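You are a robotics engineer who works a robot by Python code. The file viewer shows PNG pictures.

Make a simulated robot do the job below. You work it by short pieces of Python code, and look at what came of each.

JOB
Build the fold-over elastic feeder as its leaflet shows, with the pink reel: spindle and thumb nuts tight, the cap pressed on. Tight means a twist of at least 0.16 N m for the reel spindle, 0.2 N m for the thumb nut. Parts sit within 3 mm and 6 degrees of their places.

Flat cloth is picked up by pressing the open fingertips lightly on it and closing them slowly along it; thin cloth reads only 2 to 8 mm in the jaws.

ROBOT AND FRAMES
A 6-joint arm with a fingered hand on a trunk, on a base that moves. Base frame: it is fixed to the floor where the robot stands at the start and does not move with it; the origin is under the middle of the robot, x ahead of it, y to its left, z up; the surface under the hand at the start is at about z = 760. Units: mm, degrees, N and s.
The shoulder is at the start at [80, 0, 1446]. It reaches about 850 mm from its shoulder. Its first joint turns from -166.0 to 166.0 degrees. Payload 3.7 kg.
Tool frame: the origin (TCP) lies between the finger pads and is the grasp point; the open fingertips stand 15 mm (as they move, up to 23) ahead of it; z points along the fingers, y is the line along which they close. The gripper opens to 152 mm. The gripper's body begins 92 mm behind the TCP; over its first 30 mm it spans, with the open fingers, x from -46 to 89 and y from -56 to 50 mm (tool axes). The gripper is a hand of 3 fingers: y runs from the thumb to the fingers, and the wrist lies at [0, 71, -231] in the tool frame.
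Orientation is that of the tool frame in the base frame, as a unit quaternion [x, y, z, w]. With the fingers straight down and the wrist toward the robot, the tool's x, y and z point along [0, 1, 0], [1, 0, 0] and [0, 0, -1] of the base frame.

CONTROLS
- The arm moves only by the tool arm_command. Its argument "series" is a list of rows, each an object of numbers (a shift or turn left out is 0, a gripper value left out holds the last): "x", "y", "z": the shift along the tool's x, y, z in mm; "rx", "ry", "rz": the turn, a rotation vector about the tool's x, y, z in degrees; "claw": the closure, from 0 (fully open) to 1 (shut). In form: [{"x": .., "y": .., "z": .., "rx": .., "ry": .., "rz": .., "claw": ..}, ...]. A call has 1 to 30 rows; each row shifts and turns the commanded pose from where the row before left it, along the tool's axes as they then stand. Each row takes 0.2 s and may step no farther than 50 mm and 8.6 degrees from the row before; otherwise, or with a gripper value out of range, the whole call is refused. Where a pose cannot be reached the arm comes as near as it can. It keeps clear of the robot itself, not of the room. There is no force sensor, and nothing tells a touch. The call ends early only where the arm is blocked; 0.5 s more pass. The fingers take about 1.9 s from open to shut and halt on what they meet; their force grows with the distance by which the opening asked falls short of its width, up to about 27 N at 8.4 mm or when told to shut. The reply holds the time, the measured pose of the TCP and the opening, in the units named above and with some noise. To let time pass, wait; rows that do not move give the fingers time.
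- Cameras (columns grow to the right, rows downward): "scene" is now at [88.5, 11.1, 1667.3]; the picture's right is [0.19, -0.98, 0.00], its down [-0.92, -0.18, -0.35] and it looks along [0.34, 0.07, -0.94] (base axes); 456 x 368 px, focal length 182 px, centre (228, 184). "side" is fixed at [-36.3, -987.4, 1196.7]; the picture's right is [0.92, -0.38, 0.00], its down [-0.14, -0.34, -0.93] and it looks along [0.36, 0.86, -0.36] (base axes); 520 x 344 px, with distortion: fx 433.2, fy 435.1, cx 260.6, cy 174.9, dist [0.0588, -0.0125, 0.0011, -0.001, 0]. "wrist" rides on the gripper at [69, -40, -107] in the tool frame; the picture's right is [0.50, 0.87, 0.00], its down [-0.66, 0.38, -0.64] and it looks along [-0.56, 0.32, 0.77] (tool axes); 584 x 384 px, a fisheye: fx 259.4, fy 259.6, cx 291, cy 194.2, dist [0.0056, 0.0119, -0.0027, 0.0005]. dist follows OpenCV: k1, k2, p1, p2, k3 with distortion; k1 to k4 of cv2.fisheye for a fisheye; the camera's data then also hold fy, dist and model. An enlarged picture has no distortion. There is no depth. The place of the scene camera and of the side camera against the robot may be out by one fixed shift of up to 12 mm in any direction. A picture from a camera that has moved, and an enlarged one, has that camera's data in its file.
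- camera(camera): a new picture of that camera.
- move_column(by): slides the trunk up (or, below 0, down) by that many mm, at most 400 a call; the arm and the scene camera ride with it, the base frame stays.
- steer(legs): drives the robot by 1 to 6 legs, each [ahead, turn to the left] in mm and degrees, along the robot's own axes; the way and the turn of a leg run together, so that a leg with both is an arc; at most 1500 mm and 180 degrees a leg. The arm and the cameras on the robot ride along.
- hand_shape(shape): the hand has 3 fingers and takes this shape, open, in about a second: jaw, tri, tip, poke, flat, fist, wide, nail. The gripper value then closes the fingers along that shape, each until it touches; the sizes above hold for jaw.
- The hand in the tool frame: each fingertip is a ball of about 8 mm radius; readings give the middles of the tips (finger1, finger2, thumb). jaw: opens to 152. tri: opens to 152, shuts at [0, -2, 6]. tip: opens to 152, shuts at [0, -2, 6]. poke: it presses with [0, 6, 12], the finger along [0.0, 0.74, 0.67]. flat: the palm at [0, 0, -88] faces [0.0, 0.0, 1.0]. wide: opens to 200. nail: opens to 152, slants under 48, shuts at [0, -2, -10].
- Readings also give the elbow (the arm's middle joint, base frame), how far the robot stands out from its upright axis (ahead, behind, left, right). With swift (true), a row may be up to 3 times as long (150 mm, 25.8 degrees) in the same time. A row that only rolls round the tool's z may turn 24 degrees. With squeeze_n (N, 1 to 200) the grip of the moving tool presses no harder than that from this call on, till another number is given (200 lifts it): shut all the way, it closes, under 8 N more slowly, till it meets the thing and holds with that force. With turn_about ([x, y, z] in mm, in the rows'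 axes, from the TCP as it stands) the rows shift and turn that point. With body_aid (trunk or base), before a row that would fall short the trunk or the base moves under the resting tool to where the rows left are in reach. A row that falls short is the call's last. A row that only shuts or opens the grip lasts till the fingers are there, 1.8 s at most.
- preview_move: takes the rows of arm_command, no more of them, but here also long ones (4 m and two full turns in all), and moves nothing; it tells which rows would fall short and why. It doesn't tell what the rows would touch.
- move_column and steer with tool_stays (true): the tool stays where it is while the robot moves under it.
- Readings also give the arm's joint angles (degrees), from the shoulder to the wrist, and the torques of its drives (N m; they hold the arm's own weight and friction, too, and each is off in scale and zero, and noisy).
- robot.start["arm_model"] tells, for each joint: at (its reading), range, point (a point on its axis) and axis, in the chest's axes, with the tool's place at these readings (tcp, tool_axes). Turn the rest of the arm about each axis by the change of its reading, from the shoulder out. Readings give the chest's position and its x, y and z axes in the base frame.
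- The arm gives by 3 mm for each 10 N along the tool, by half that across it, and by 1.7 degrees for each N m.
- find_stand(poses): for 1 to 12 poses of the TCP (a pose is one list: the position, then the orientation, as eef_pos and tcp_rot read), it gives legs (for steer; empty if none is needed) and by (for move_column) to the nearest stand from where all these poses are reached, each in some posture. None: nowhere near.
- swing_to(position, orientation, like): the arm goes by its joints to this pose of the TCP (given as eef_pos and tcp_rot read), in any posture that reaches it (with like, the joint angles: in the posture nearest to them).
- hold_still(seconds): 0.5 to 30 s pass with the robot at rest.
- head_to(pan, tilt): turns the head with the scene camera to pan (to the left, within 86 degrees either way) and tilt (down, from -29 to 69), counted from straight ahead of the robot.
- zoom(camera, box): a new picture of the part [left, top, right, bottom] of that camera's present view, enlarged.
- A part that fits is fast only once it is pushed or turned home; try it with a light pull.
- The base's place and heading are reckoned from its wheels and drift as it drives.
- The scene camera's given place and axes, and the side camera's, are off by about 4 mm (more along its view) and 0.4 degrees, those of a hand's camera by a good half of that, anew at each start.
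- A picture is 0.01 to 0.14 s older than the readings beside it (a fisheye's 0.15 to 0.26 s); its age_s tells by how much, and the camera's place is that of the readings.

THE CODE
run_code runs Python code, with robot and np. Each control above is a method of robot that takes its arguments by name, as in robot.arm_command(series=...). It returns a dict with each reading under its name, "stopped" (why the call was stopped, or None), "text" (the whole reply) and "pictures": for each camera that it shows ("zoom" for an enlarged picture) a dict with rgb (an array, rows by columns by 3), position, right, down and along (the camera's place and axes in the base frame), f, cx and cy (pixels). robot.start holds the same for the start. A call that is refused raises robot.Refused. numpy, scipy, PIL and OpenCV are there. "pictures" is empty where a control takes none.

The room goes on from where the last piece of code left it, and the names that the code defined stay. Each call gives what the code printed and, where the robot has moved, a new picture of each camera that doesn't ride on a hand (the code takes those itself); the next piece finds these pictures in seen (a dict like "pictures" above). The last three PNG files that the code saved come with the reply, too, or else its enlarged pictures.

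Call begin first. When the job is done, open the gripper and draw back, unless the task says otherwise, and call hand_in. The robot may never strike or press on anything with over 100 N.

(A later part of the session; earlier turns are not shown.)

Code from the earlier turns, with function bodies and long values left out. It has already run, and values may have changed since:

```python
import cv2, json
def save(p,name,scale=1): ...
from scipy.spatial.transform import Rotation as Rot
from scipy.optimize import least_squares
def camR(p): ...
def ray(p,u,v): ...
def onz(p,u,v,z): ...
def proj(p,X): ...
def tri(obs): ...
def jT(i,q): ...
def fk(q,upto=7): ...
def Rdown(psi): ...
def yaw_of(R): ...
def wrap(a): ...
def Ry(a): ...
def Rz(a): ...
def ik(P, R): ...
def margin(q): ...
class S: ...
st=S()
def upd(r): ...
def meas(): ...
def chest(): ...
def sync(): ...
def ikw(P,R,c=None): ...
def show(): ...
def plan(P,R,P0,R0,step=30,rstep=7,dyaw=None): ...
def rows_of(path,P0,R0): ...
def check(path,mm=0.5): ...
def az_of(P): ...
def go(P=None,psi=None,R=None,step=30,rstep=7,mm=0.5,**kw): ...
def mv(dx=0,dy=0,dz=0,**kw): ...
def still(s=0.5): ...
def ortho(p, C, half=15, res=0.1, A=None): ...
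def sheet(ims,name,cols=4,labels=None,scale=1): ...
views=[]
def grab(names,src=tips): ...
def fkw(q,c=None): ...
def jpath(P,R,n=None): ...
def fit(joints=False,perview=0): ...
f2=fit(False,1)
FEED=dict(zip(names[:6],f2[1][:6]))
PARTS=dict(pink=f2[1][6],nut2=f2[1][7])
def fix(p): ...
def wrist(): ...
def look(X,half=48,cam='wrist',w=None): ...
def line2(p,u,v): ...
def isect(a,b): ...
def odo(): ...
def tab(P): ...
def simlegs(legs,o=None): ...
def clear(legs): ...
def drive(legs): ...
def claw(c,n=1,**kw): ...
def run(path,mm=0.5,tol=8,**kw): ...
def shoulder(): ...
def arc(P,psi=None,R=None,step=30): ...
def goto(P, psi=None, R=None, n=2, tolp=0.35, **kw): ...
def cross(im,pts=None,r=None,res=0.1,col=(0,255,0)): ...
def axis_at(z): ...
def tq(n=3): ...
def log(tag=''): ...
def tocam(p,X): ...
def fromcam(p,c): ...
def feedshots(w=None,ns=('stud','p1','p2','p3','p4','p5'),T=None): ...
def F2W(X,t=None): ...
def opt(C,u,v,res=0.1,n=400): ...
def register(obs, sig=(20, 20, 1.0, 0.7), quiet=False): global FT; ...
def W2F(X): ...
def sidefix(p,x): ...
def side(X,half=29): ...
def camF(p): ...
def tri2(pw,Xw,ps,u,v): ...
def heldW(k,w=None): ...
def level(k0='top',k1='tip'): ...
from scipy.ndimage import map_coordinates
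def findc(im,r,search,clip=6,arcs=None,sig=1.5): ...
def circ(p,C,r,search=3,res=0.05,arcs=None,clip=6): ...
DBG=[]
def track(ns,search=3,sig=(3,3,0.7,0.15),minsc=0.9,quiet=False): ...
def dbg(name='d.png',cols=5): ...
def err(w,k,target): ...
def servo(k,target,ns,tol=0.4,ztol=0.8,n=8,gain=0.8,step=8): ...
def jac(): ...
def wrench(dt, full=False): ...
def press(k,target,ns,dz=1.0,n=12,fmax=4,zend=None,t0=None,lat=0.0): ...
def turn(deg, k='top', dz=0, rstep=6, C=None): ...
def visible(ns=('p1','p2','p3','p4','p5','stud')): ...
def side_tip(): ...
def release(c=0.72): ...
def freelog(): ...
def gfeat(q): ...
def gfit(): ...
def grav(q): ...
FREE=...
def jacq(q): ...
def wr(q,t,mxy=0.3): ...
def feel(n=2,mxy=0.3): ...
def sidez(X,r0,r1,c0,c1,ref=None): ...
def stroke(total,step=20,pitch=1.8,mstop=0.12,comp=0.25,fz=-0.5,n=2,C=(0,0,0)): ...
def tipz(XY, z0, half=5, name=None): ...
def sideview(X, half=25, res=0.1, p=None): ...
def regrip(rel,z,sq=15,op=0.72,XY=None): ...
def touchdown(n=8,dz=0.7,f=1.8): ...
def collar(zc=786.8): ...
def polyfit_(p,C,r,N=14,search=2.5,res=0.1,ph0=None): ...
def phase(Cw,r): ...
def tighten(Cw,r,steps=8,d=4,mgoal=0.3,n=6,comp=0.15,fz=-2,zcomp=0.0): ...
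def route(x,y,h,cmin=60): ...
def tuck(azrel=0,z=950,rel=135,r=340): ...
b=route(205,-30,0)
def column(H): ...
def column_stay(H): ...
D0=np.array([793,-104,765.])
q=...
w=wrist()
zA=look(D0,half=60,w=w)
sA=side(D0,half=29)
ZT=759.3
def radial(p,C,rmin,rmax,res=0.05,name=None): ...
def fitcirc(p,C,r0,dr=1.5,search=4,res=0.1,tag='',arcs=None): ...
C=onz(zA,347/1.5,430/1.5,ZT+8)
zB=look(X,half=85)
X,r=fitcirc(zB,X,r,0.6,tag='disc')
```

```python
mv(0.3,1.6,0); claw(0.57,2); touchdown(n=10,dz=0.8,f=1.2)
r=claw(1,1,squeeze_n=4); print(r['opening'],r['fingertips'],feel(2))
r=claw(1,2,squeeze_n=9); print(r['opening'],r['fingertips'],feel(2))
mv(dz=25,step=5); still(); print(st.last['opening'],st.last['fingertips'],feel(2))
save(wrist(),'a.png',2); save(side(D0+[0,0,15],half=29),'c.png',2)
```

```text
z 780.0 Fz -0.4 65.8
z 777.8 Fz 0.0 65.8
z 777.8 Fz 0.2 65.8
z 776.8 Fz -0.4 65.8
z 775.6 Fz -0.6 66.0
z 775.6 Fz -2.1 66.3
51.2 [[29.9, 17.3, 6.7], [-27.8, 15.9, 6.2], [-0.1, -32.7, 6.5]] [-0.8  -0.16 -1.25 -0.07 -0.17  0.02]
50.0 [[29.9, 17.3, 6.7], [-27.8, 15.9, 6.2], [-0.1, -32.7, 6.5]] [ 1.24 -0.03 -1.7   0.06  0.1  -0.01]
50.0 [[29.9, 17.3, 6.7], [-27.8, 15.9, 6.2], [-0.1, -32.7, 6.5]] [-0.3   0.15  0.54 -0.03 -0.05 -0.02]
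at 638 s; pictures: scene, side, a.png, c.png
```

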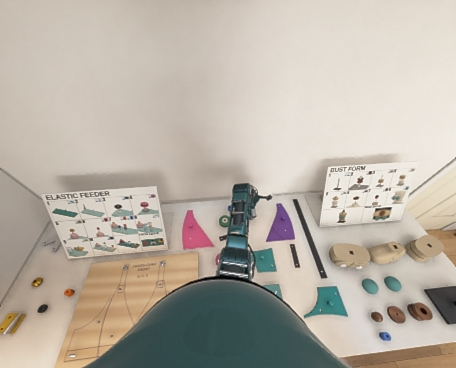

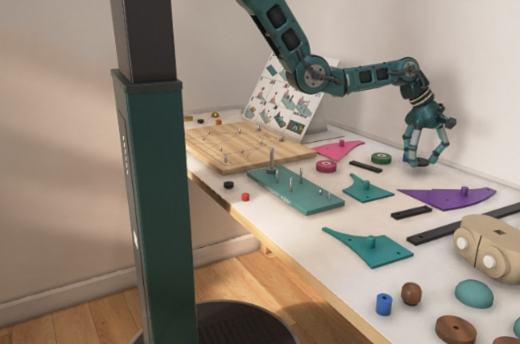

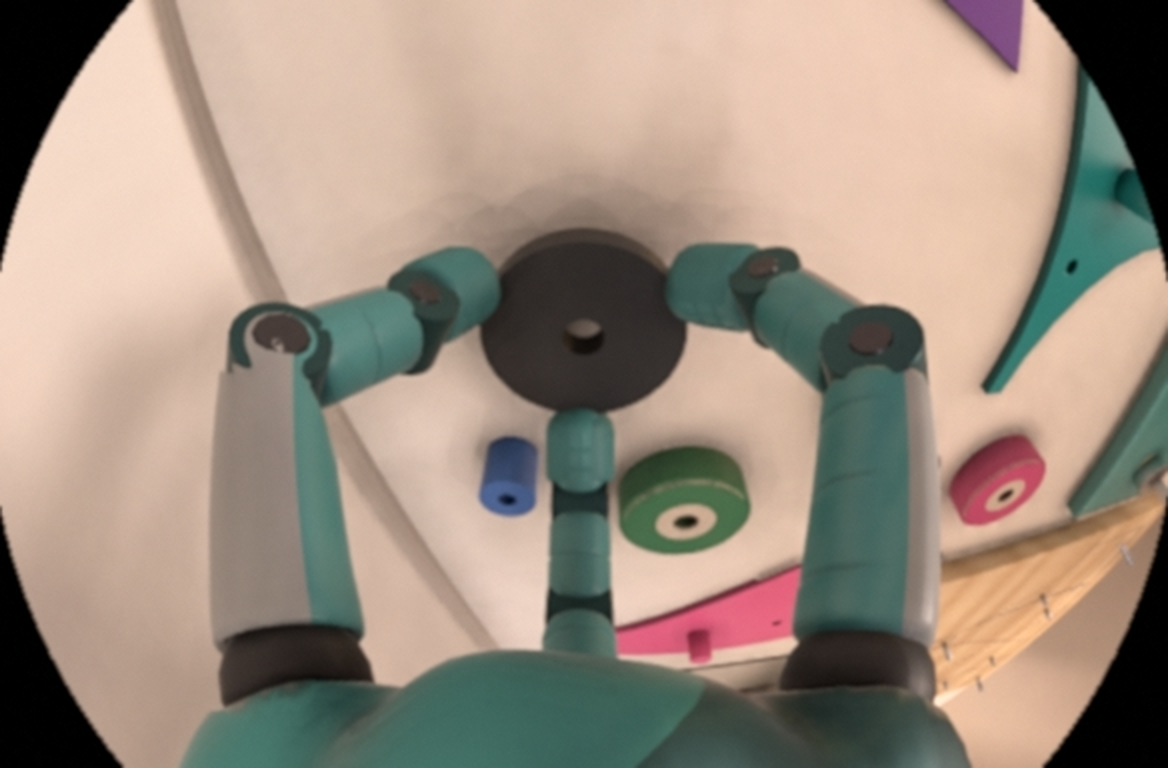

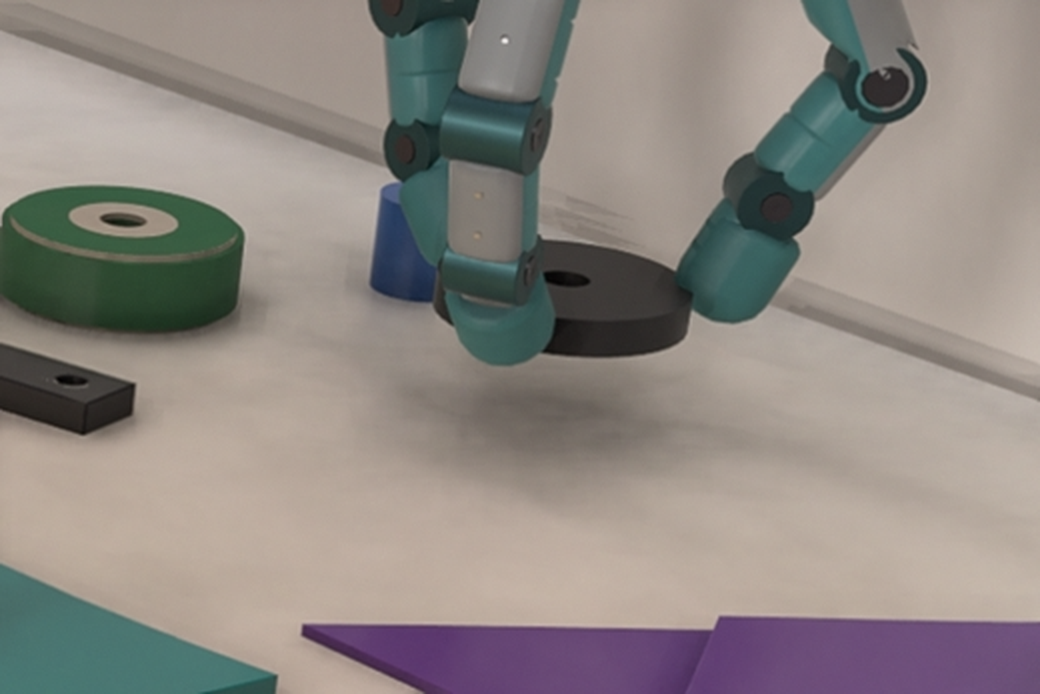

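```python
mv(dz=70,step=12); go([700,-80,880],psi=130,step=20); column(1446); go([690,-70,920],step=20); print(st.last['opening'])
drive([[-215,0]]); print(st.last['opening'])
goto([430,-50,900],psi=125,step=15); print(st.last['opening'])
FT=np.array([-2,-2,0,0.]); w=wrist(); save(w,'a.png',2)
sh=feedshots(w,('sp','p1','p2','p3','p4','p5'))
sheet([cross(ortho(z,F2W(FEED[n]),20,0.1)) for n,z in sh.items()],'b.png',cols=3,labels=list(sh))
```

```text
50.0
{'col': 68, 'leg': 435, 'wall': 471, 'handwall': 824, 'handfwd': 675} [  2.2  -26.13   0.3 ]
odo [  4.8 -24.7   0.1]
t 648.0 P [476.  -72.8 919.3] yaw 130.0 err [0. 0. 0.] [0. 0. 0.] open 50.0 q [-1.3, 8.7, 0.0, 97.2, -30.6, -80.0, -130.1] chest [2.0, -28.9, 1444.1]
50.0
49.8
at 651 s; pictures: scene, side, a.png, b.png
```

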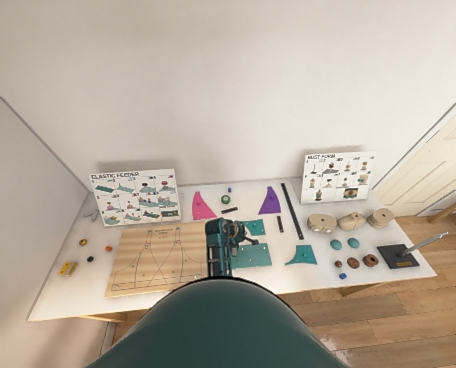

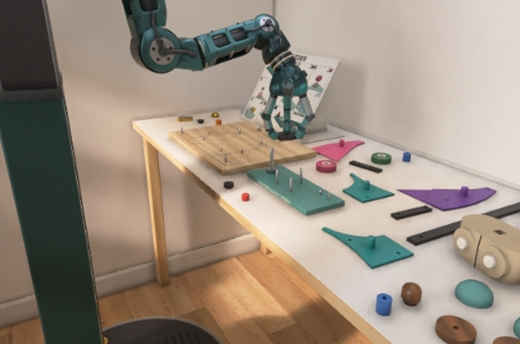

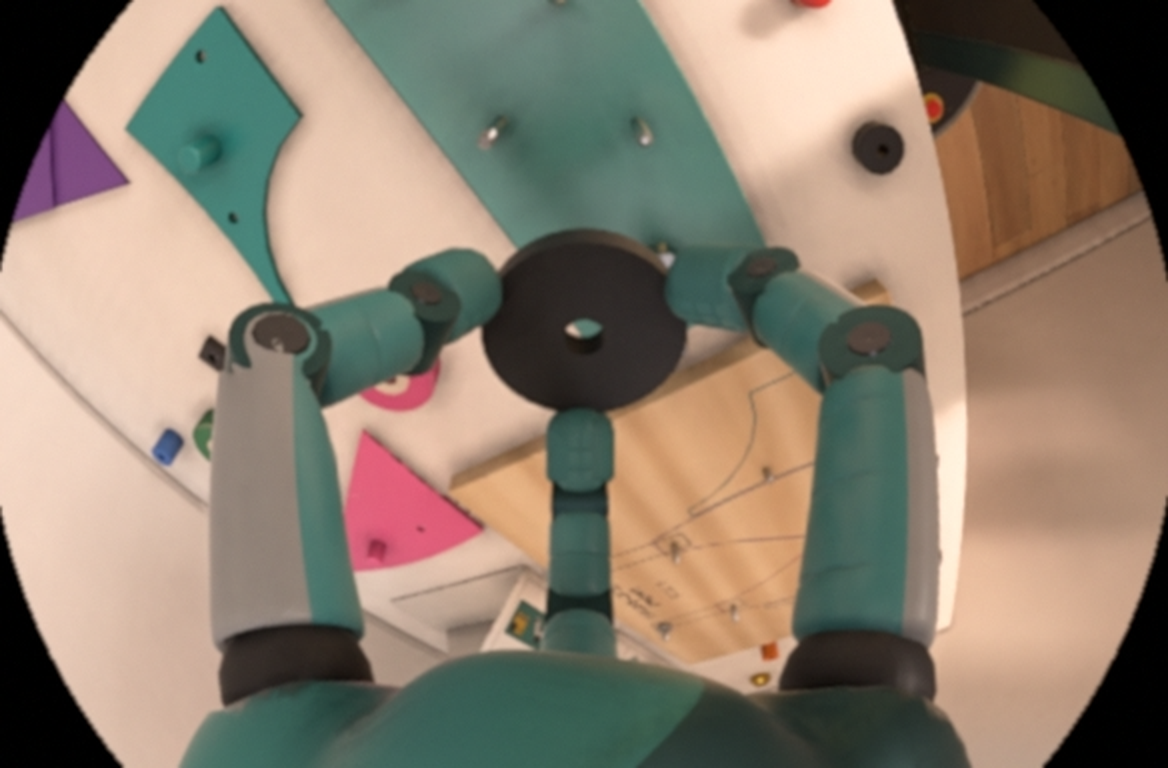

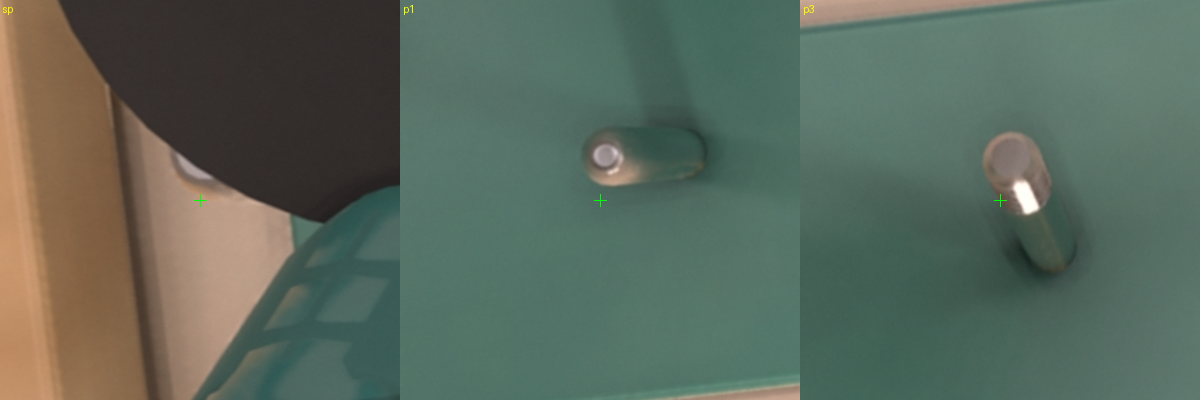

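```python
register([(n,sh[n],opt(F2W(FEED[n]),u,v)) for n,(u,v) in dict(p1=(205,155),p3=(210,158)).items()],sig=(20,20,1,0.7))
def edgefit(p,circs,C,nrm=np.array([0,0,1.]),tilt=True,win=(2.0,0.8,0.4),free_r=False,zsig=5,tag=''):
    # circs: list of (radius, offset along the axis, angles in deg (world azimuth) or None)
    f=cv2.GaussianBlur(p['rgb'].astype(np.float32),(0,0),1.0); x=np.r_[C,nrm[:2]/nrm[2],1.0]; x0=x.copy()
    def pts(x,r,h,ang,dr=0):
        n=np.r_[x[3:5],1];n/=np.linalg.norm(n); e1=np.cross([0,1,0],n);e1/=np.linalg.norm(e1);e2=np.cross(n,e1)
        rr=r*x[5]+dr; return x[:3]+h*n+np.multiply.outer(rr*np.cos(ang),e1)+np.multiply.outer(rr*np.sin(ang),e2)
    for wn in win:
        M=[]
        for r,h,an in circs:
            ang=np.radians(np.arange(0,360,3.) if an is None else np.asarray(an,float)); ds=np.linspace(-wn,wn,41)
            q=np.array([proj(p,pts(x,r,h,ang,d)) for d in ds])
            I=np.stack([map_coordinates(f[...,c],[q[...,1],q[...,0]],order=1,mode='nearest') for c in range(3)],-1)
            g=np.linalg.norm(I[2:]-I[:-2],axis=2)/np.linalg.norm(q[2:]-q[:-2],axis=2); k=g.argmax(0); ok=(k>0)&(k<38)&(g.max(0)>0.5)
            idx=np.arange(len(ang)); Q=q[k+1,idx]; tg=proj(p,pts(x,r,h,ang+0.01))-proj(p,pts(x,r,h,ang)); nn=np.stack([tg[:,1],-tg[:,0]],1); nn/=np.linalg.norm(nn,axis=1)[:,None]
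            M.append((r,h,ang[ok],Q[ok],nn[ok]))
        def res(x): return np.r_[np.concatenate([((proj(p,pts(x,r,h,a))-Q)*nn).sum(1) for r,h,a,Q,nn in M if len(a)]),(x[3:5]-x0[3:5])*(1 if tilt else 1e4),(x[5]-1)*(0.01 if free_r else 1e5),(x[2]-x0[2])*(1e3 if free_r else 0.3/zsig)]
        s=least_squares(res,x,loss='cauchy',f_scale=0.7); x=s.x
        if not tilt: x[3:5]=x0[3:5]
        if not free_r: x[5]=1
    d=p['rgb'].copy()
    for r,h,a,Q,nn in M:
        for q in proj(p,pts(x,r,h,np.radians(np.arange(0,360,5.)))): cv2.circle(d,(int(q[0]*16),int(q[1]*16)),16,(0,255,0),-1,cv2.LINE_AA,4)
    DBG.append((cv2.resize(d,(584,584)),tag)); n=np.r_[x[3:5],1]; n/=np.linalg.norm(n)
    print(tag,'centre',x[:3],'tilt deg',n[:2]*57.3,'scale %.4f'%x[5],'inliers',int((np.abs(s.fun)<1).sum()),len(s.fun))
    return x[:3],n,x[5]
def freeang(psi=None,half=24,step=3):
    psi=yaw_of(meas()[1]) if psi is None else psi
    return [a for a in np.arange(0,360,step) if min(abs(wrap(a-psi-k)) for k in (60,-60,180))>half]
a=axis_at(meas()[0][2]-8.5); z=look(a,half=65); X,r=fitcirc(z,a,28,0.9); print(X-a,r); DBG.clear()
Xd,nd,_=edgefit(z,[(28,0,freeang()),(5.4,0,None)],X,tag='disc')
dbg(); print(meas()[1][:,2]*-57.3, Xd-meas()[0])
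```

```text
FT [ 2.16 -2.89 -0.14 -0.55] res [0.01 0.01]
[-0.02  1.79  0.  ] 28.14999999999999
disc centre [428.74 -50.95 892.45] tilt deg [-0.67  0.55] scale 1.0000 inliers 75 180
[-0.11 -0.03 57.3 ] [-0.26  1.25 -7.55]
at 651 s; pictures: d.png
```

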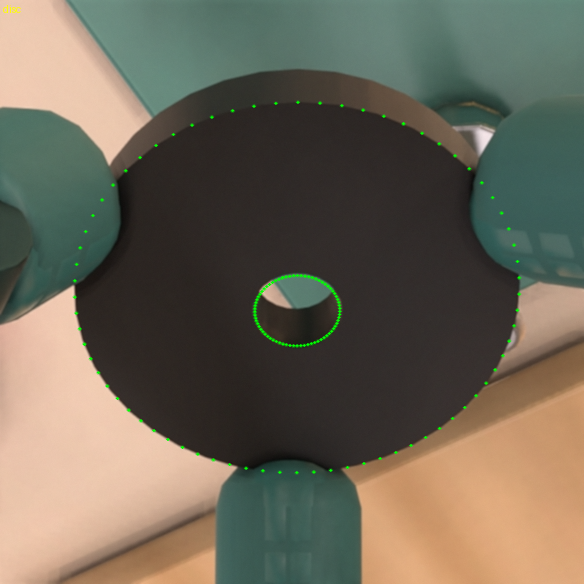

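```python
held=dict(top=tocam(z,Xd),bot=tocam(z,Xd-8*nd),tip=tocam(z,Xd+50*nd))
SP=FEED['sp']
sync(); go(psi=125); Rl,a=level(); print(a); sync(); go(R=Rot.from_rotvec(Rot.from_matrix(Rl).as_rotvec()*0.7).as_matrix()@st.R); still()
e=F2W(SP)+[0,0,15]-heldW('bot'); mv(e[0],e[1],0,step=15); mv(dz=e[2],step=10); still()
print(visible())
servo('bot',SP+[0,0,3],['p1','p3'])
dbg(); save(sideview(SP+[0,0,5],half=40,res=0.1),'b.png'); save(wrist(),'a.png',2)
```

```text
[-0.68  0.55 57.29]
['p1', 'p3', 'stud']
0 e [ -0.21   1.82 -13.02] FT [ 2.33 -3.65 -0.41 -0.48]
1 e [-0.05  0.52  1.18] FT [ 2.43 -1.92 -1.25 -0.45]
2 e [ 0.02 -0.47  0.32] FT [ 2.71 -2.32 -0.38 -0.49]
3 e [-0.04  0.45  0.48] FT [ 1.12 -3.62 -0.35 -0.55]
4 e [ 0.01  0.56 -0.35] FT [ 2.98 -3.01 -0.02 -0.55]
5 e [ 0.03 -1.02  1.1 ] FT [ 1.15 -3.79  0.18 -0.51]
6 e [ 0.06  0.09 -0.13] FT [ 1.41 -1.91 -0.77 -0.52]
at 663 s; pictures: scene, side, d.png, b.png, a.png
```

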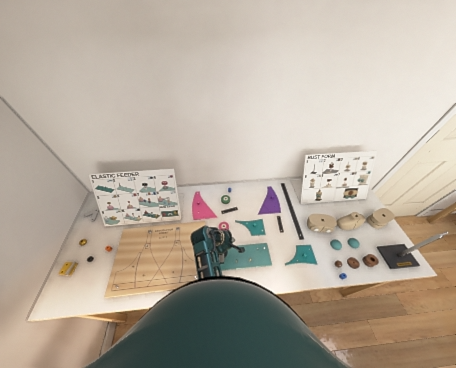

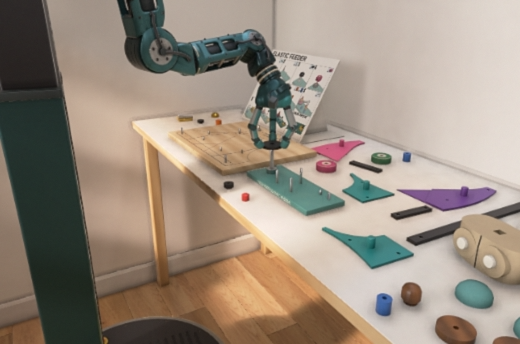

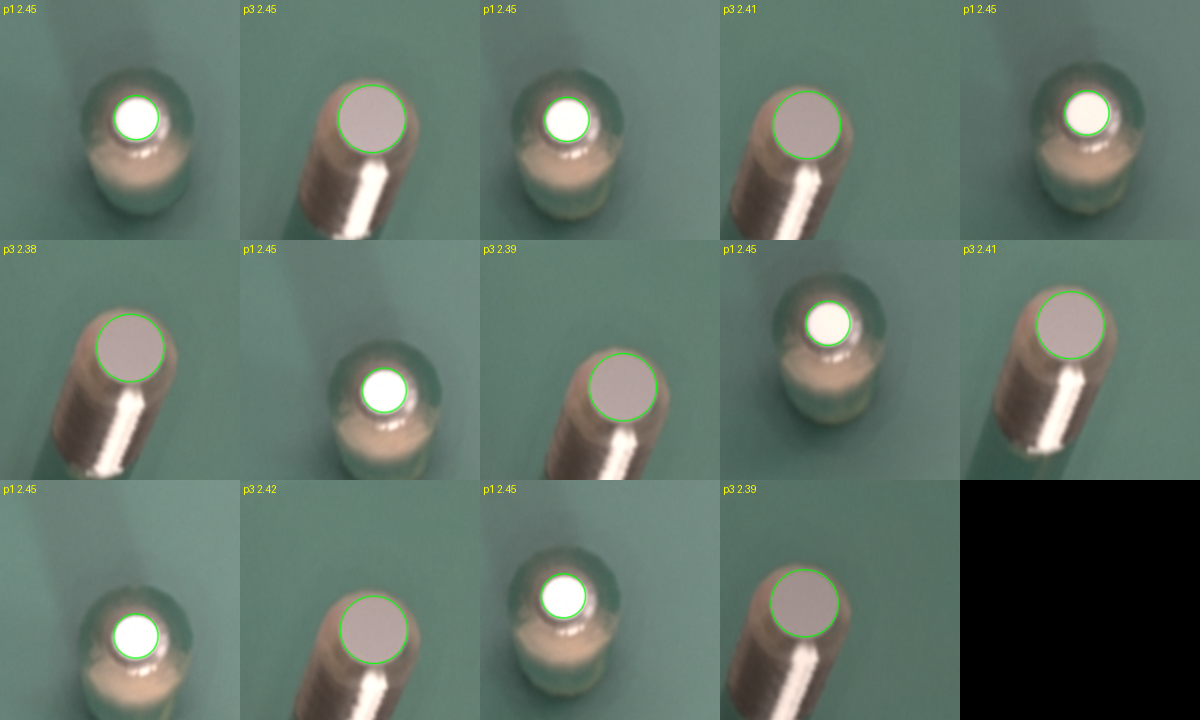

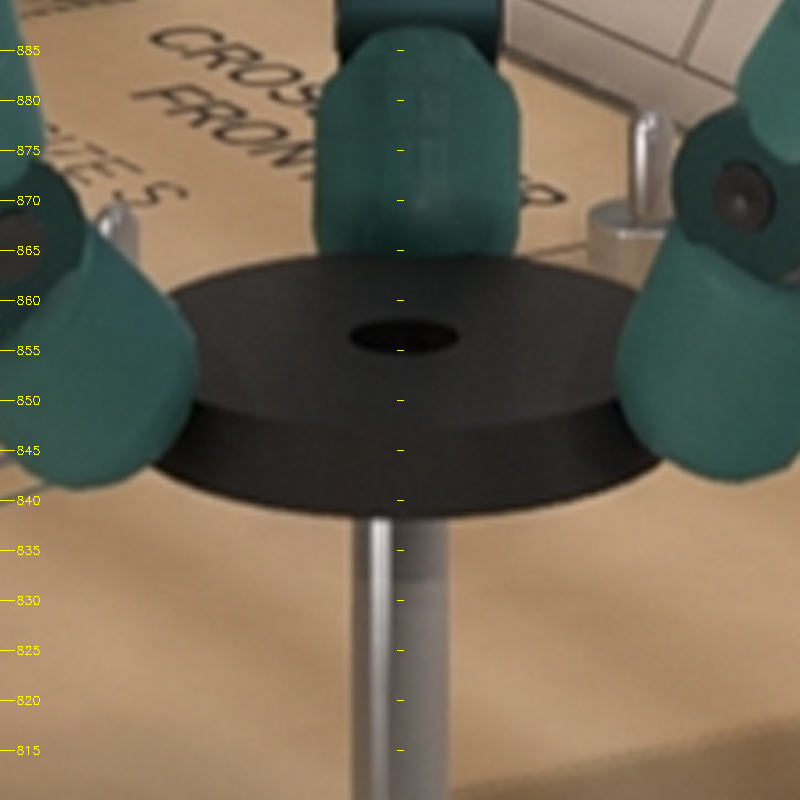

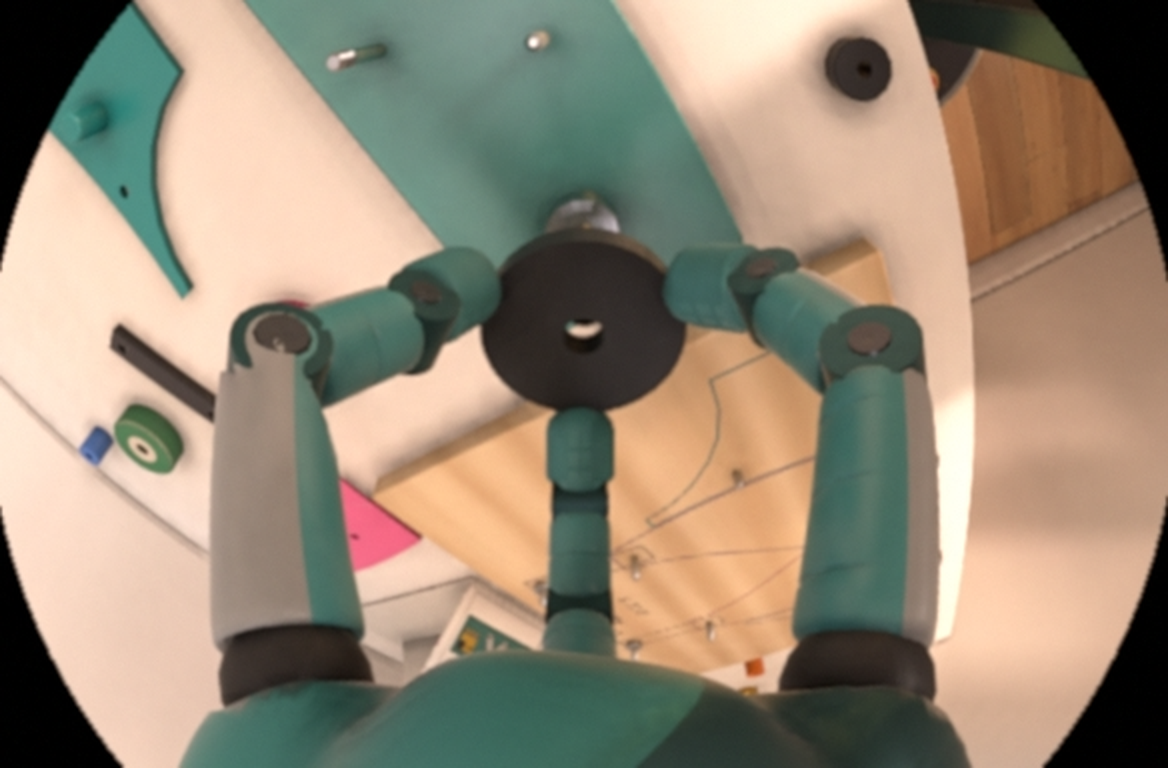

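```python
def slide(k,XY,ztip,zend,ns,fmax=3.0,lat=0.5,big=5,over=3,small=2.0,entry=8):
    W0=feel(3); w=track(ns,quiet=True); e=err(w,k,[XY[0],XY[1],zend])
    for i in range(40):
        zb=zend-e[2]; rem=-e[2]
        dz=small if zb>ztip-entry else (min(big,max(rem-2.5,1.0)))
        mv(e[0]*lat,e[1]*lat,-dz,step=3); W=feel(2)-W0
        vs=visible(ns); w=track(vs,quiet=True,search=2.5) if vs else wrist(); e=err(w,k,[XY[0],XY[1],zend])
        print(i,'zb %.1f'%(zend-e[2]),'e',e[:2],'F',W[:3],'open',st.last['opening'])
        if -W[2]>fmax: print('contact'); return zend-e[2],W
        if np.linalg.norm(W[:2])>6: print('side force'); return zend-e[2],W
        if e[2]>over: print('past depth'); return zend-e[2],W
zb,W=slide('bot',SP,845,786.8,['p1','p3'],fmax=2.5)
DBG.clear(); save(sideview([SP[0],SP[1],810],half=45,res=0.1),'b.png')
```

```text
0 zb 847.2 e [-0.    0.04] F [-0.08 -0.15 -0.33] open 49.3
1 zb 844.9 e [ 0.03 -0.04] F [ 0.09 -0.24 -0.51] open 49.4
2 zb 842.9 e [-0.06  0.11] F [-0.3  -0.42 -0.07] open 49.3
3 zb 841.0 e [0.   0.07] F [ 0.09 -0.52 -0.05] open 49.3
4 zb 838.8 e [-0.08  0.53] F [ 1.13 -0.14 -0.73] open 49.6
5 zb 836.3 e [-0.19  0.48] F [-0.34 -0.34 -0.25] open 49.6
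6 zb 831.1 e [ 0.07 -0.6 ] F [-0.48 -0.49 -0.18] open 49.6
7 zb 825.8 e [0.28 0.42] F [-0.19 -0.58 -0.03] open 49.4
8 zb 821.6 e [-0.11 -0.06] F [-2.24  0.08 -1.83] open 47.6
9 zb 817.1 e [0.01 0.23] F [-1.45 -0.24 -3.52] open 47.6
contact
at 683 s; pictures: scene, side, b.png
```

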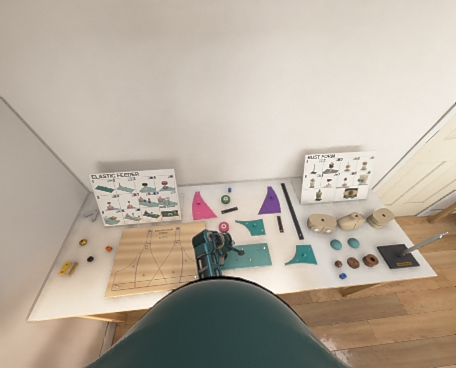

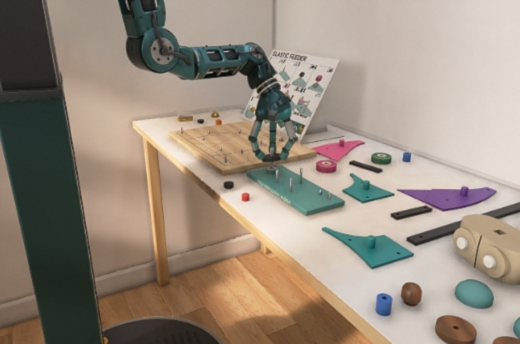

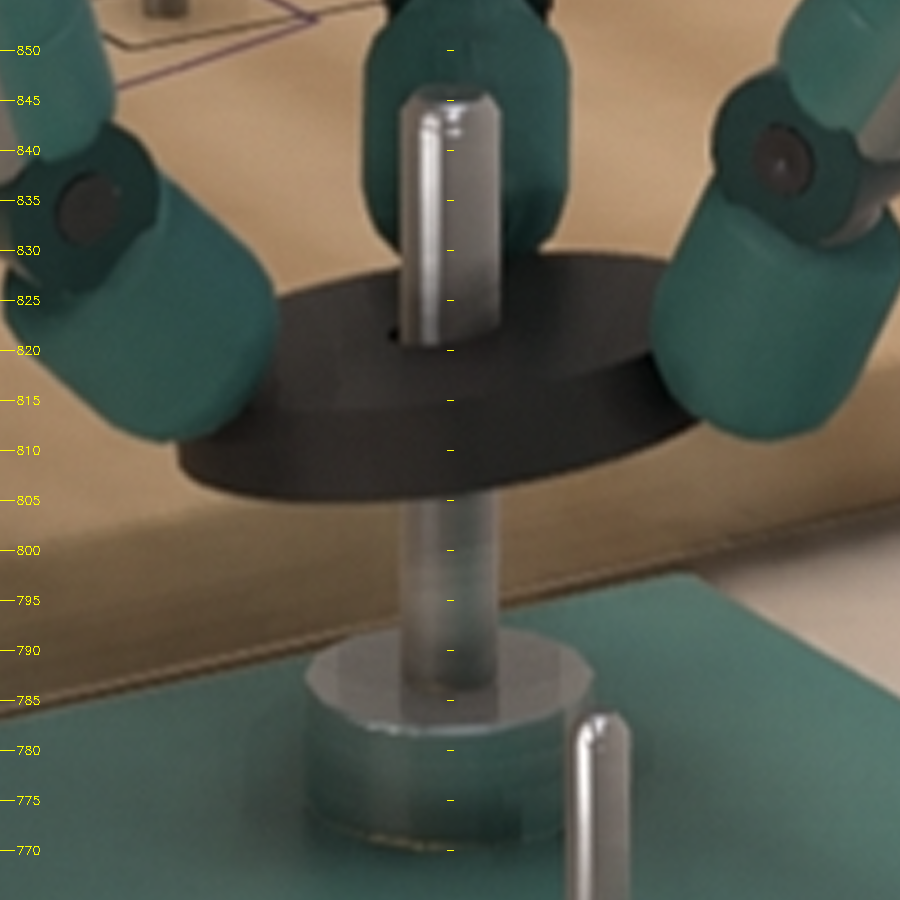

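```python
r=claw(1,2,squeeze_n=2); print(r['opening'],feel(2))
ims=[sideview([SP[0],SP[1],810],half=45,res=0.18)]
for i in range(3):
    mv(0.3,0,-3,step=1.5); W=feel(2); print(meas()[0],W,st.last['opening'])
    ims.append(sideview([SP[0],SP[1],810],half=45,res=0.18))
    if W[2]<-5: break
sheet(ims,'b.png',cols=2)
```

```text
47.2 [-0.29  0.85 -0.67 -0.03  0.03 -0.01]
[411.8  -0.1 830.4] [-0.76  0.35  0.2   0.19 -0.04  0.04] 45.4
[412.1  -0.4 827.2] [-1.22  0.22  0.76  0.16 -0.2   0.06] 45.0
[413.5  -1.1 825.7] [-0.53  0.27  0.3   0.09 -0.15  0.05] 44.9
at 690 s; pictures: scene, side, b.png
```

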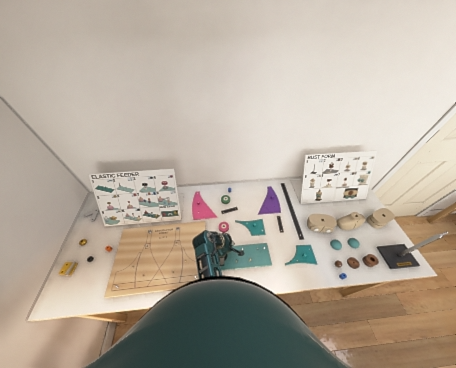

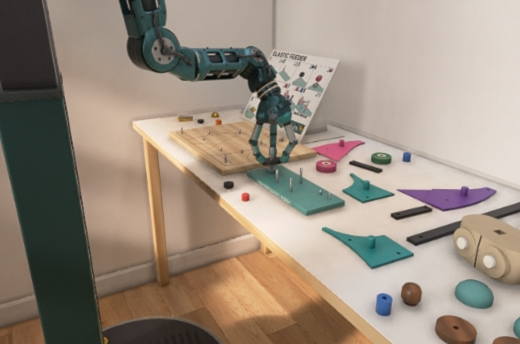

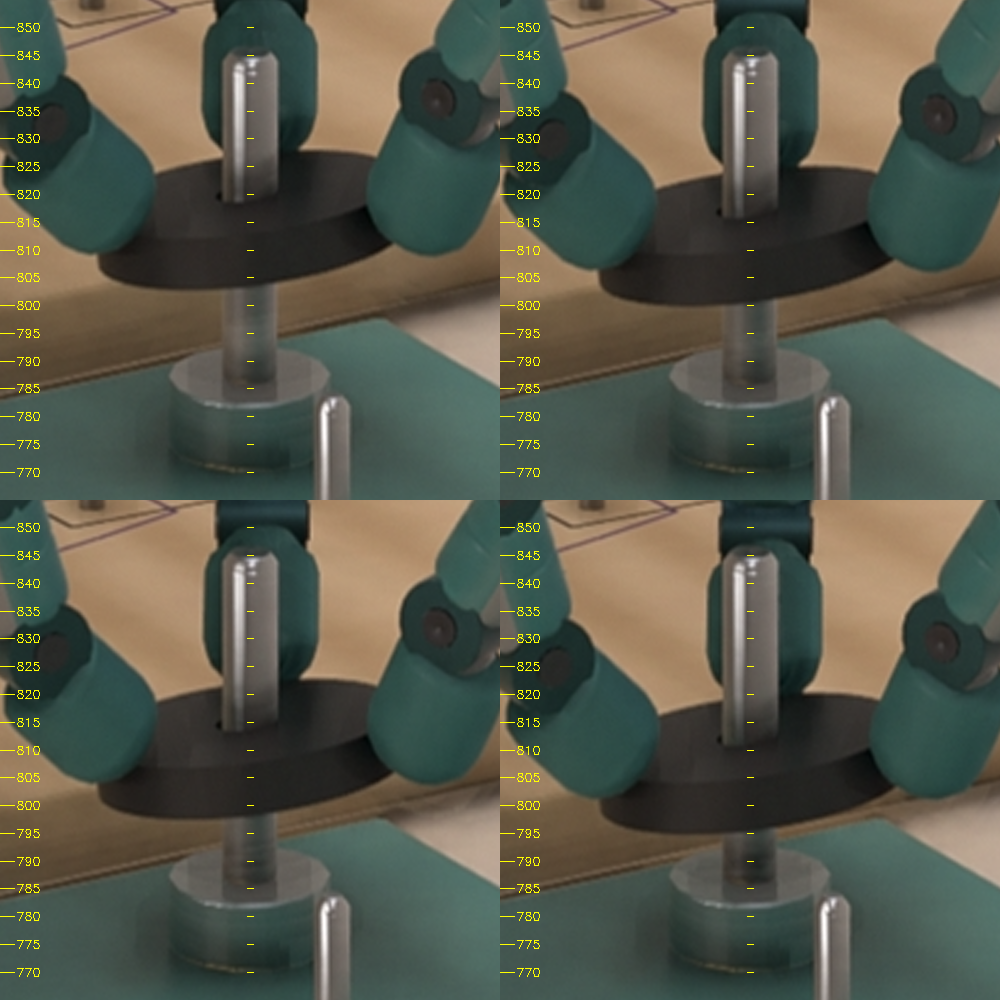

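```python
for i in range(6):
    mv(0,0,-3,step=1.5); W=feel(2); print(meas()[0],W,st.last['opening'])
    if W[2]<-2.5: break
ims=[sideview([SP[0],SP[1],810],half=45,res=0.15)]
release(0.57); mv(dz=3); still()
ims.append(sideview([SP[0],SP[1],810],half=45,res=0.15)); sheet(ims,'b.png',cols=2)
```

```text
[412.6  -0.4 821.6] [-0.64  0.02  0.16  0.03 -0.14  0.04] 44.9
[413.2  -0.6 818.7] [-0.47  0.14 -0.1   0.   -0.11  0.03] 44.9
[412.5   0.3 815.3] [-0.74  0.25  0.28  0.15 -0.14  0.07] 44.9
[412.7  -0.6 812. ] [-0.83  0.32  0.05  0.14 -0.15  0.09] 44.9
[413.7  -0.3 810.4] [ 0.76  0.69 -2.88  0.03 -0.03  0.01] 45.2
at 701 s; pictures: scene, side, b.png
```

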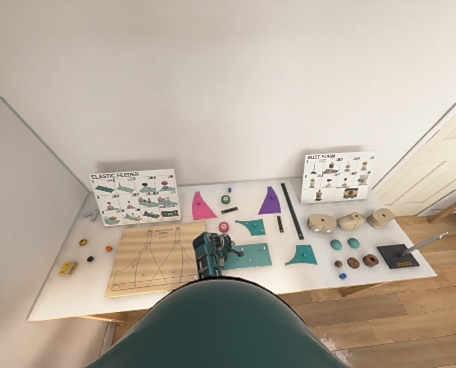

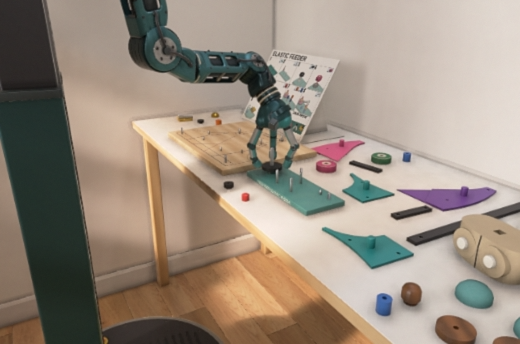

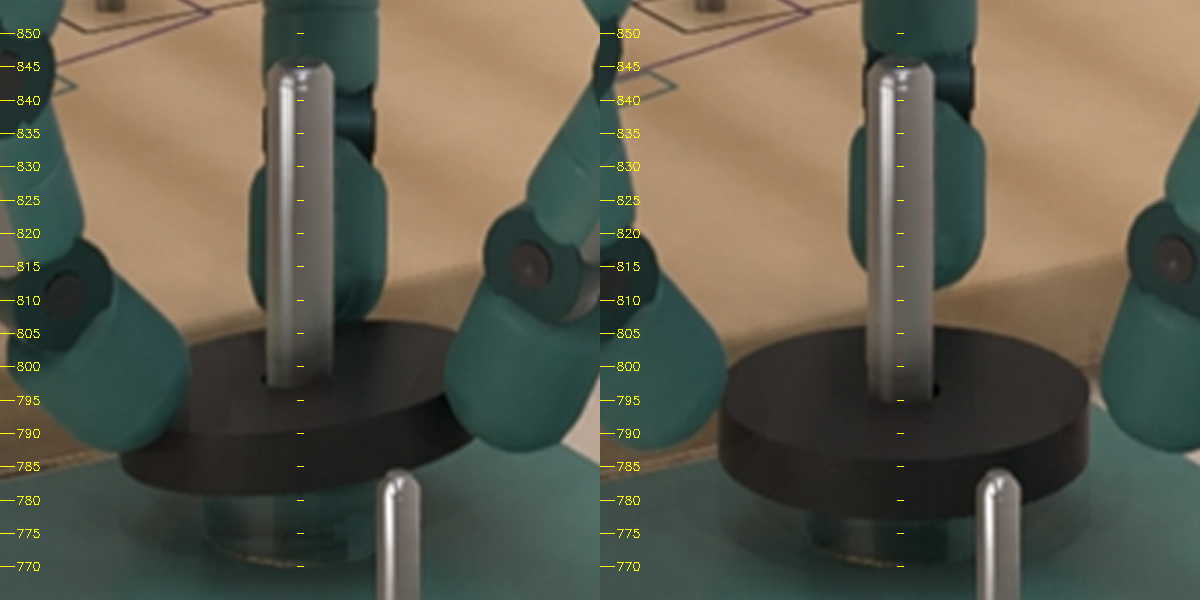

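```python
mv(dz=75,step=12); claw(0.52,2)
mv(dz=60); column(1385); PK=F2W(PARTS['pink']); 
goto([PK[0],PK[1],850],psi=az_of(PK)+140,step=25); show()
w=wrist(); save(w,'a.png',2)
z=look(PK,half=60,w=w); X,r=fitcirc(z,PK,12.4,0.3,tag='ring'); print(X,r)
def topmap(C,half=110,res=0.3,w=None,psi=None,rad=None):
    w=w or wrist(); im=ortho(w,C,half,res); n=im.shape[0]
    if psi is not None:
        for k in (60,-60,180):
            for rr,s in rad:
                a=np.radians(psi+k); cv2.circle(im,(int(n/2-rr*np.sin(a)/res),int(n/2-rr*np.cos(a)/res)),int(s/res),(255,255,0),1)
    return cross(im)
save(topmap([X[0],X[1],765],psi=yaw_of(meas()[1]),rad=[(44,11),(56,11)],w=w),'b.png'); dbg()
```

```text
t 709.9 P [578.9  -7.3 850.4] yaw 142.7 err [ 1.58 -1.59  0.4 ] [ 0.15 -0.31 -0.04] open 72.7 q [-7.9, 25.5, 0.0, 69.3, -29.7, -67.1, -129.4] chest [3.4, -28.6, 1385.6]
[577.47  -4.88 779.92] 12.700000000000001
at 710 s; pictures: scene, side, a.png, b.png, d.png
```

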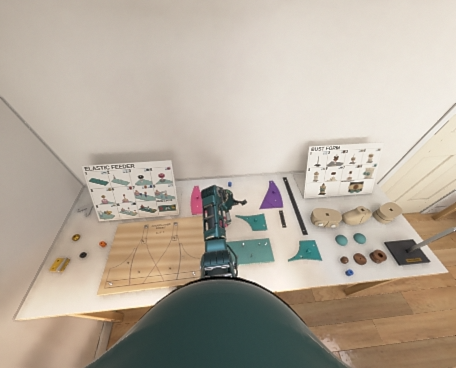

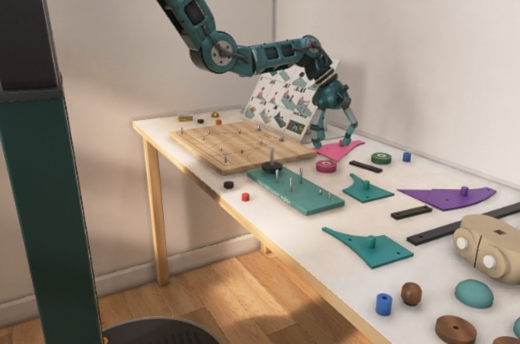

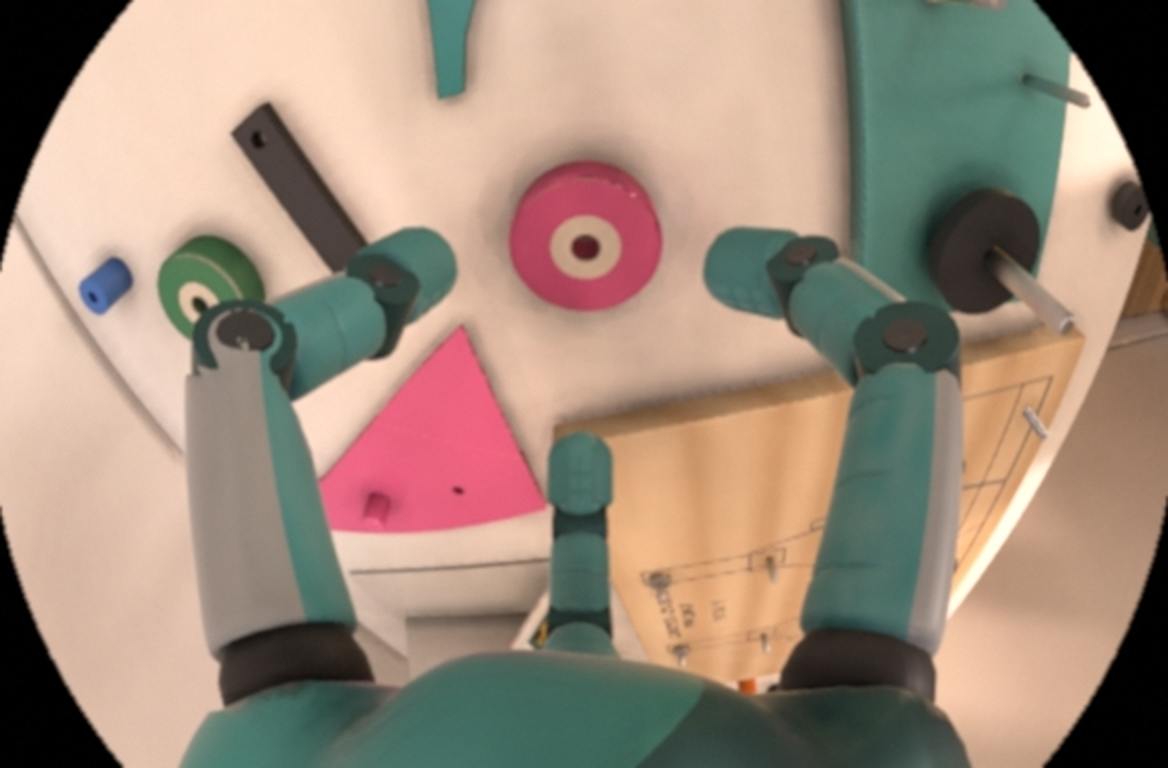

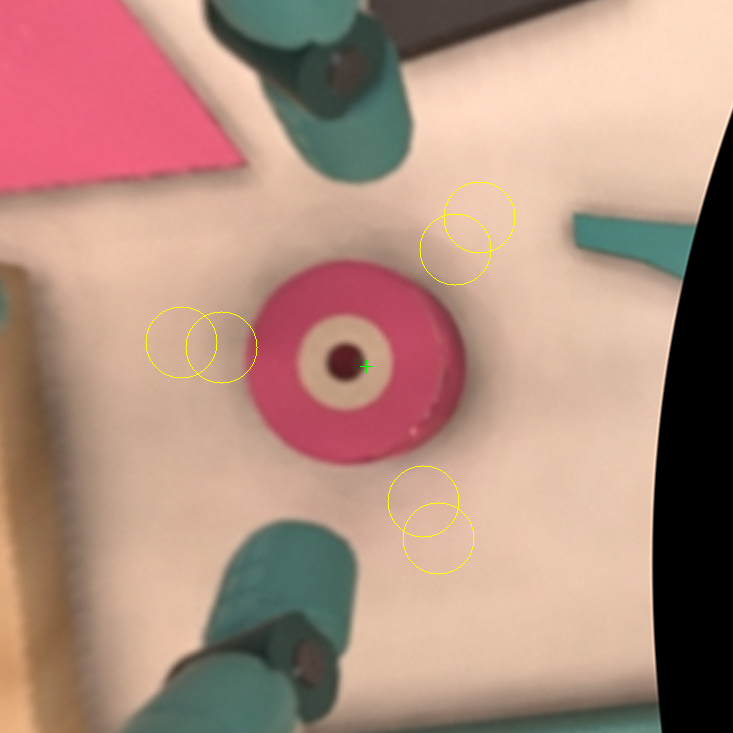

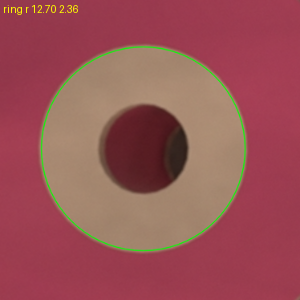

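```python
for k in (0,3,4,8,9):
    p=fix(views[k]['pink']); p['position']=p['position']+f2[3][k,:3]
    edgefit(p,[(12.9,0,None)],PARTS['pink'],tilt=False,free_r=True,tag=f'v{k}')
DBG.clear()
claw(0.5,2)
goto([X[0],X[1],800],psi=143,step=15)
z=look(X,half=70); Xr,nr,_=edgefit(z,[(12.95,0,None)],X,tilt=False,tag='ring'); print(Xr-axis_at(Xr[2]))
goto([Xr[0],Xr[1],779.5],psi=143,step=8)
z=look(Xr,half=70); Xr,nr,_=edgefit(z,[(12.95,0,None)],Xr,tilt=False,tag='ring'); print(Xr-axis_at(Xr[2]),meas()[0]); dbg()
save(side(PARTS['pink'],half=29),'c.png',2)
```

```text
v0 centre [575.24  -0.88 779.02] tilt deg [0. 0.] scale 1.0088 inliers 124 124
v3 centre [575.2   -0.61 779.02] tilt deg [0. 0.] scale 1.0076 inliers 124 124
v4 centre [575.97  -0.46 779.02] tilt deg [0. 0.] scale 1.0093 inliers 124 124
v8 centre [575.51  -1.31 779.02] tilt deg [0. 0.] scale 1.0078 inliers 124 124
v9 centre [575.3   -0.48 779.02] tilt deg [0. 0.] scale 1.0082 inliers 124 124
ring centre [578.37  -5.08 779.75] tilt deg [0. 0.] scale 1.0000 inliers 124 124
[ 0.18 -0.99  0.  ]
ring centre [576.76  -4.84 780.91] tilt deg [0. 0.] scale 1.0000 inliers 124 124
[-2.04  0.56  0.  ] [578.8  -5.4 779.4]
at 716 s; pictures: scene, side, d.png, c.png
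```

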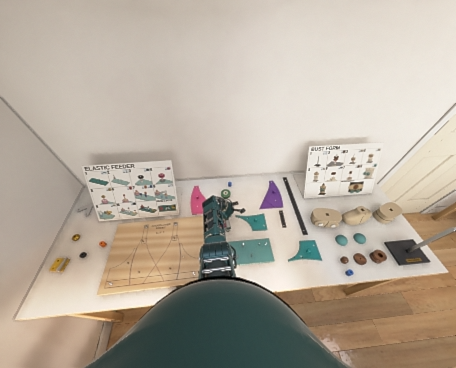

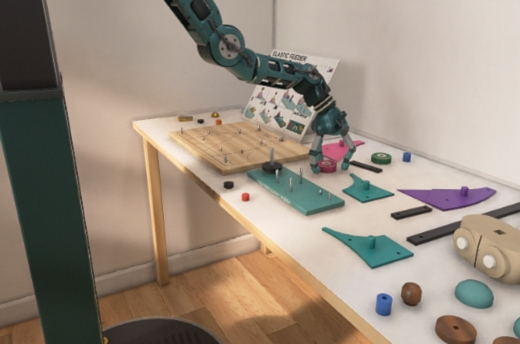

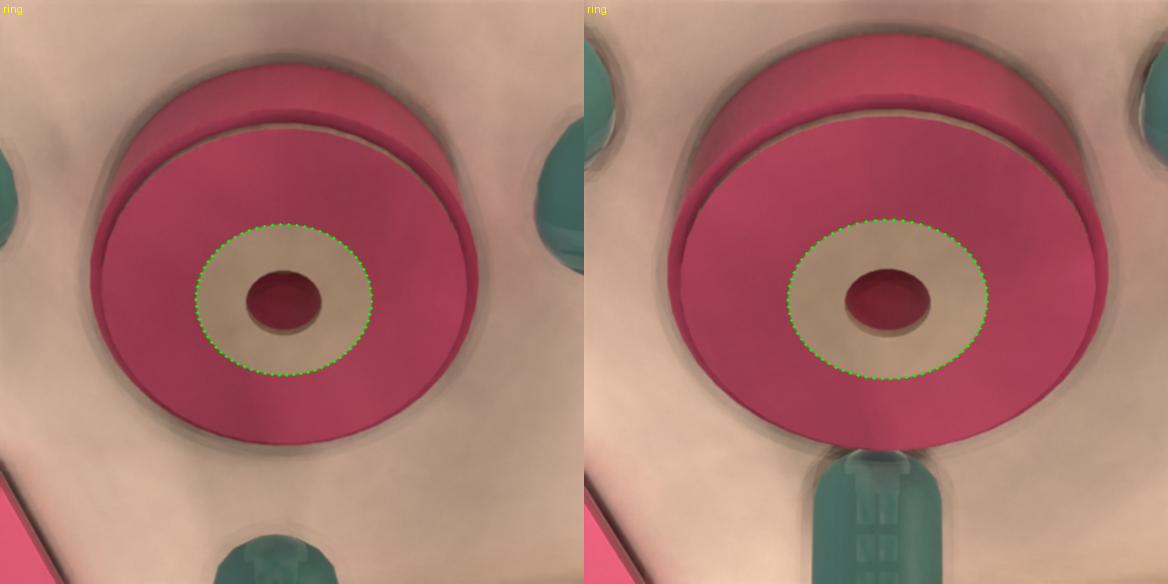

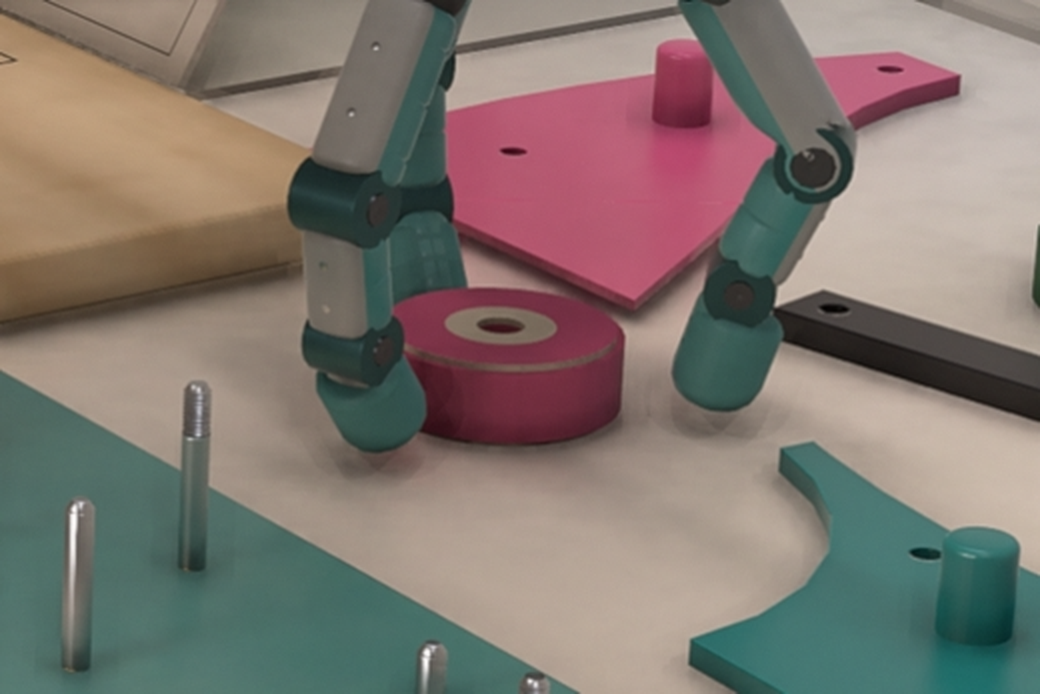

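```python
mv(-1.6,0.6,-0.5); still()
r=claw(1,1,squeeze_n=4); r=claw(1,2,squeeze_n=8); print(r['opening'],r['fingertips'],feel(2))
mv(dz=30,step=6); mv(dz=85,step=15); still(); print(st.last['opening'])
t=F2W(SP); goto([t[0],t[1],885],psi=125,step=20)
a=axis_at(meas()[0][2]+0.5); z=look(a,half=65); X,r=fitcirc(z,a,13,0.3); DBG.clear()
Xd,nd,_=edgefit(z,[(13,0,None)],X,tag='reel'); print(Xd-meas()[0])
held=dict(top=tocam(z,Xd),bot=tocam(z,Xd-19.5*nd),tip=tocam(z,Xd+50*nd)); dbg('a.png')
print(visible())
servo('bot',SP+[0,0,3],['p1','p3'])
dbg(); save(sideview(SP+[0,0,5],half=40,res=0.1),'b.png'); print(level()[1])
```

```text
51.9 [[30.9, 17.7, 6.7], [-30.7, 16.4, 5.9], [0.1, -31.8, 6.4]] [-0.29 -0.11  0.45  0.04 -0.03  0.02]
51.3
reel centre [410.43   1.58 885.  ] tilt deg [ 0.05 -0.23] scale 1.0000 inliers 124 124
[-0.27  1.68  0.3 ]
['p1', 'p3', 'stud']
0 e [  0.86  -1.19 -17.99] FT [ 2.03 -2.05 -0.51 -0.5 ]
1 e [ 0.34 -0.59  0.53] FT [ 2.12 -3.15 -0.05 -0.53]
2 e [ 0.33 -0.56  0.4 ] FT [ 2.13 -3.13 -0.19 -0.51]
3 e [ 0.33 -0.55  0.45] FT [ 2.12 -3.13 -0.15 -0.52]
4 e [ 0.31  0.49 -0.15] FT [ 1.63 -3.43 -0.14 -0.54]
5 e [-0.66  0.46 -0.66] FT [ 1.72 -2.67  0.74 -0.47]
6 e [-0.85 -0.6   0.12] FT [ 1.4  -2.42  0.4  -0.5 ]
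7 e [0.15 0.48 0.03] FT [ 0.82 -1.52  0.1  -0.58]
end [ 0.18  0.43 -0.12]
[ 0.02 -0.29 57.3 ]
at 737 s; pictures: scene, side, a.png, d.png, b.png
```

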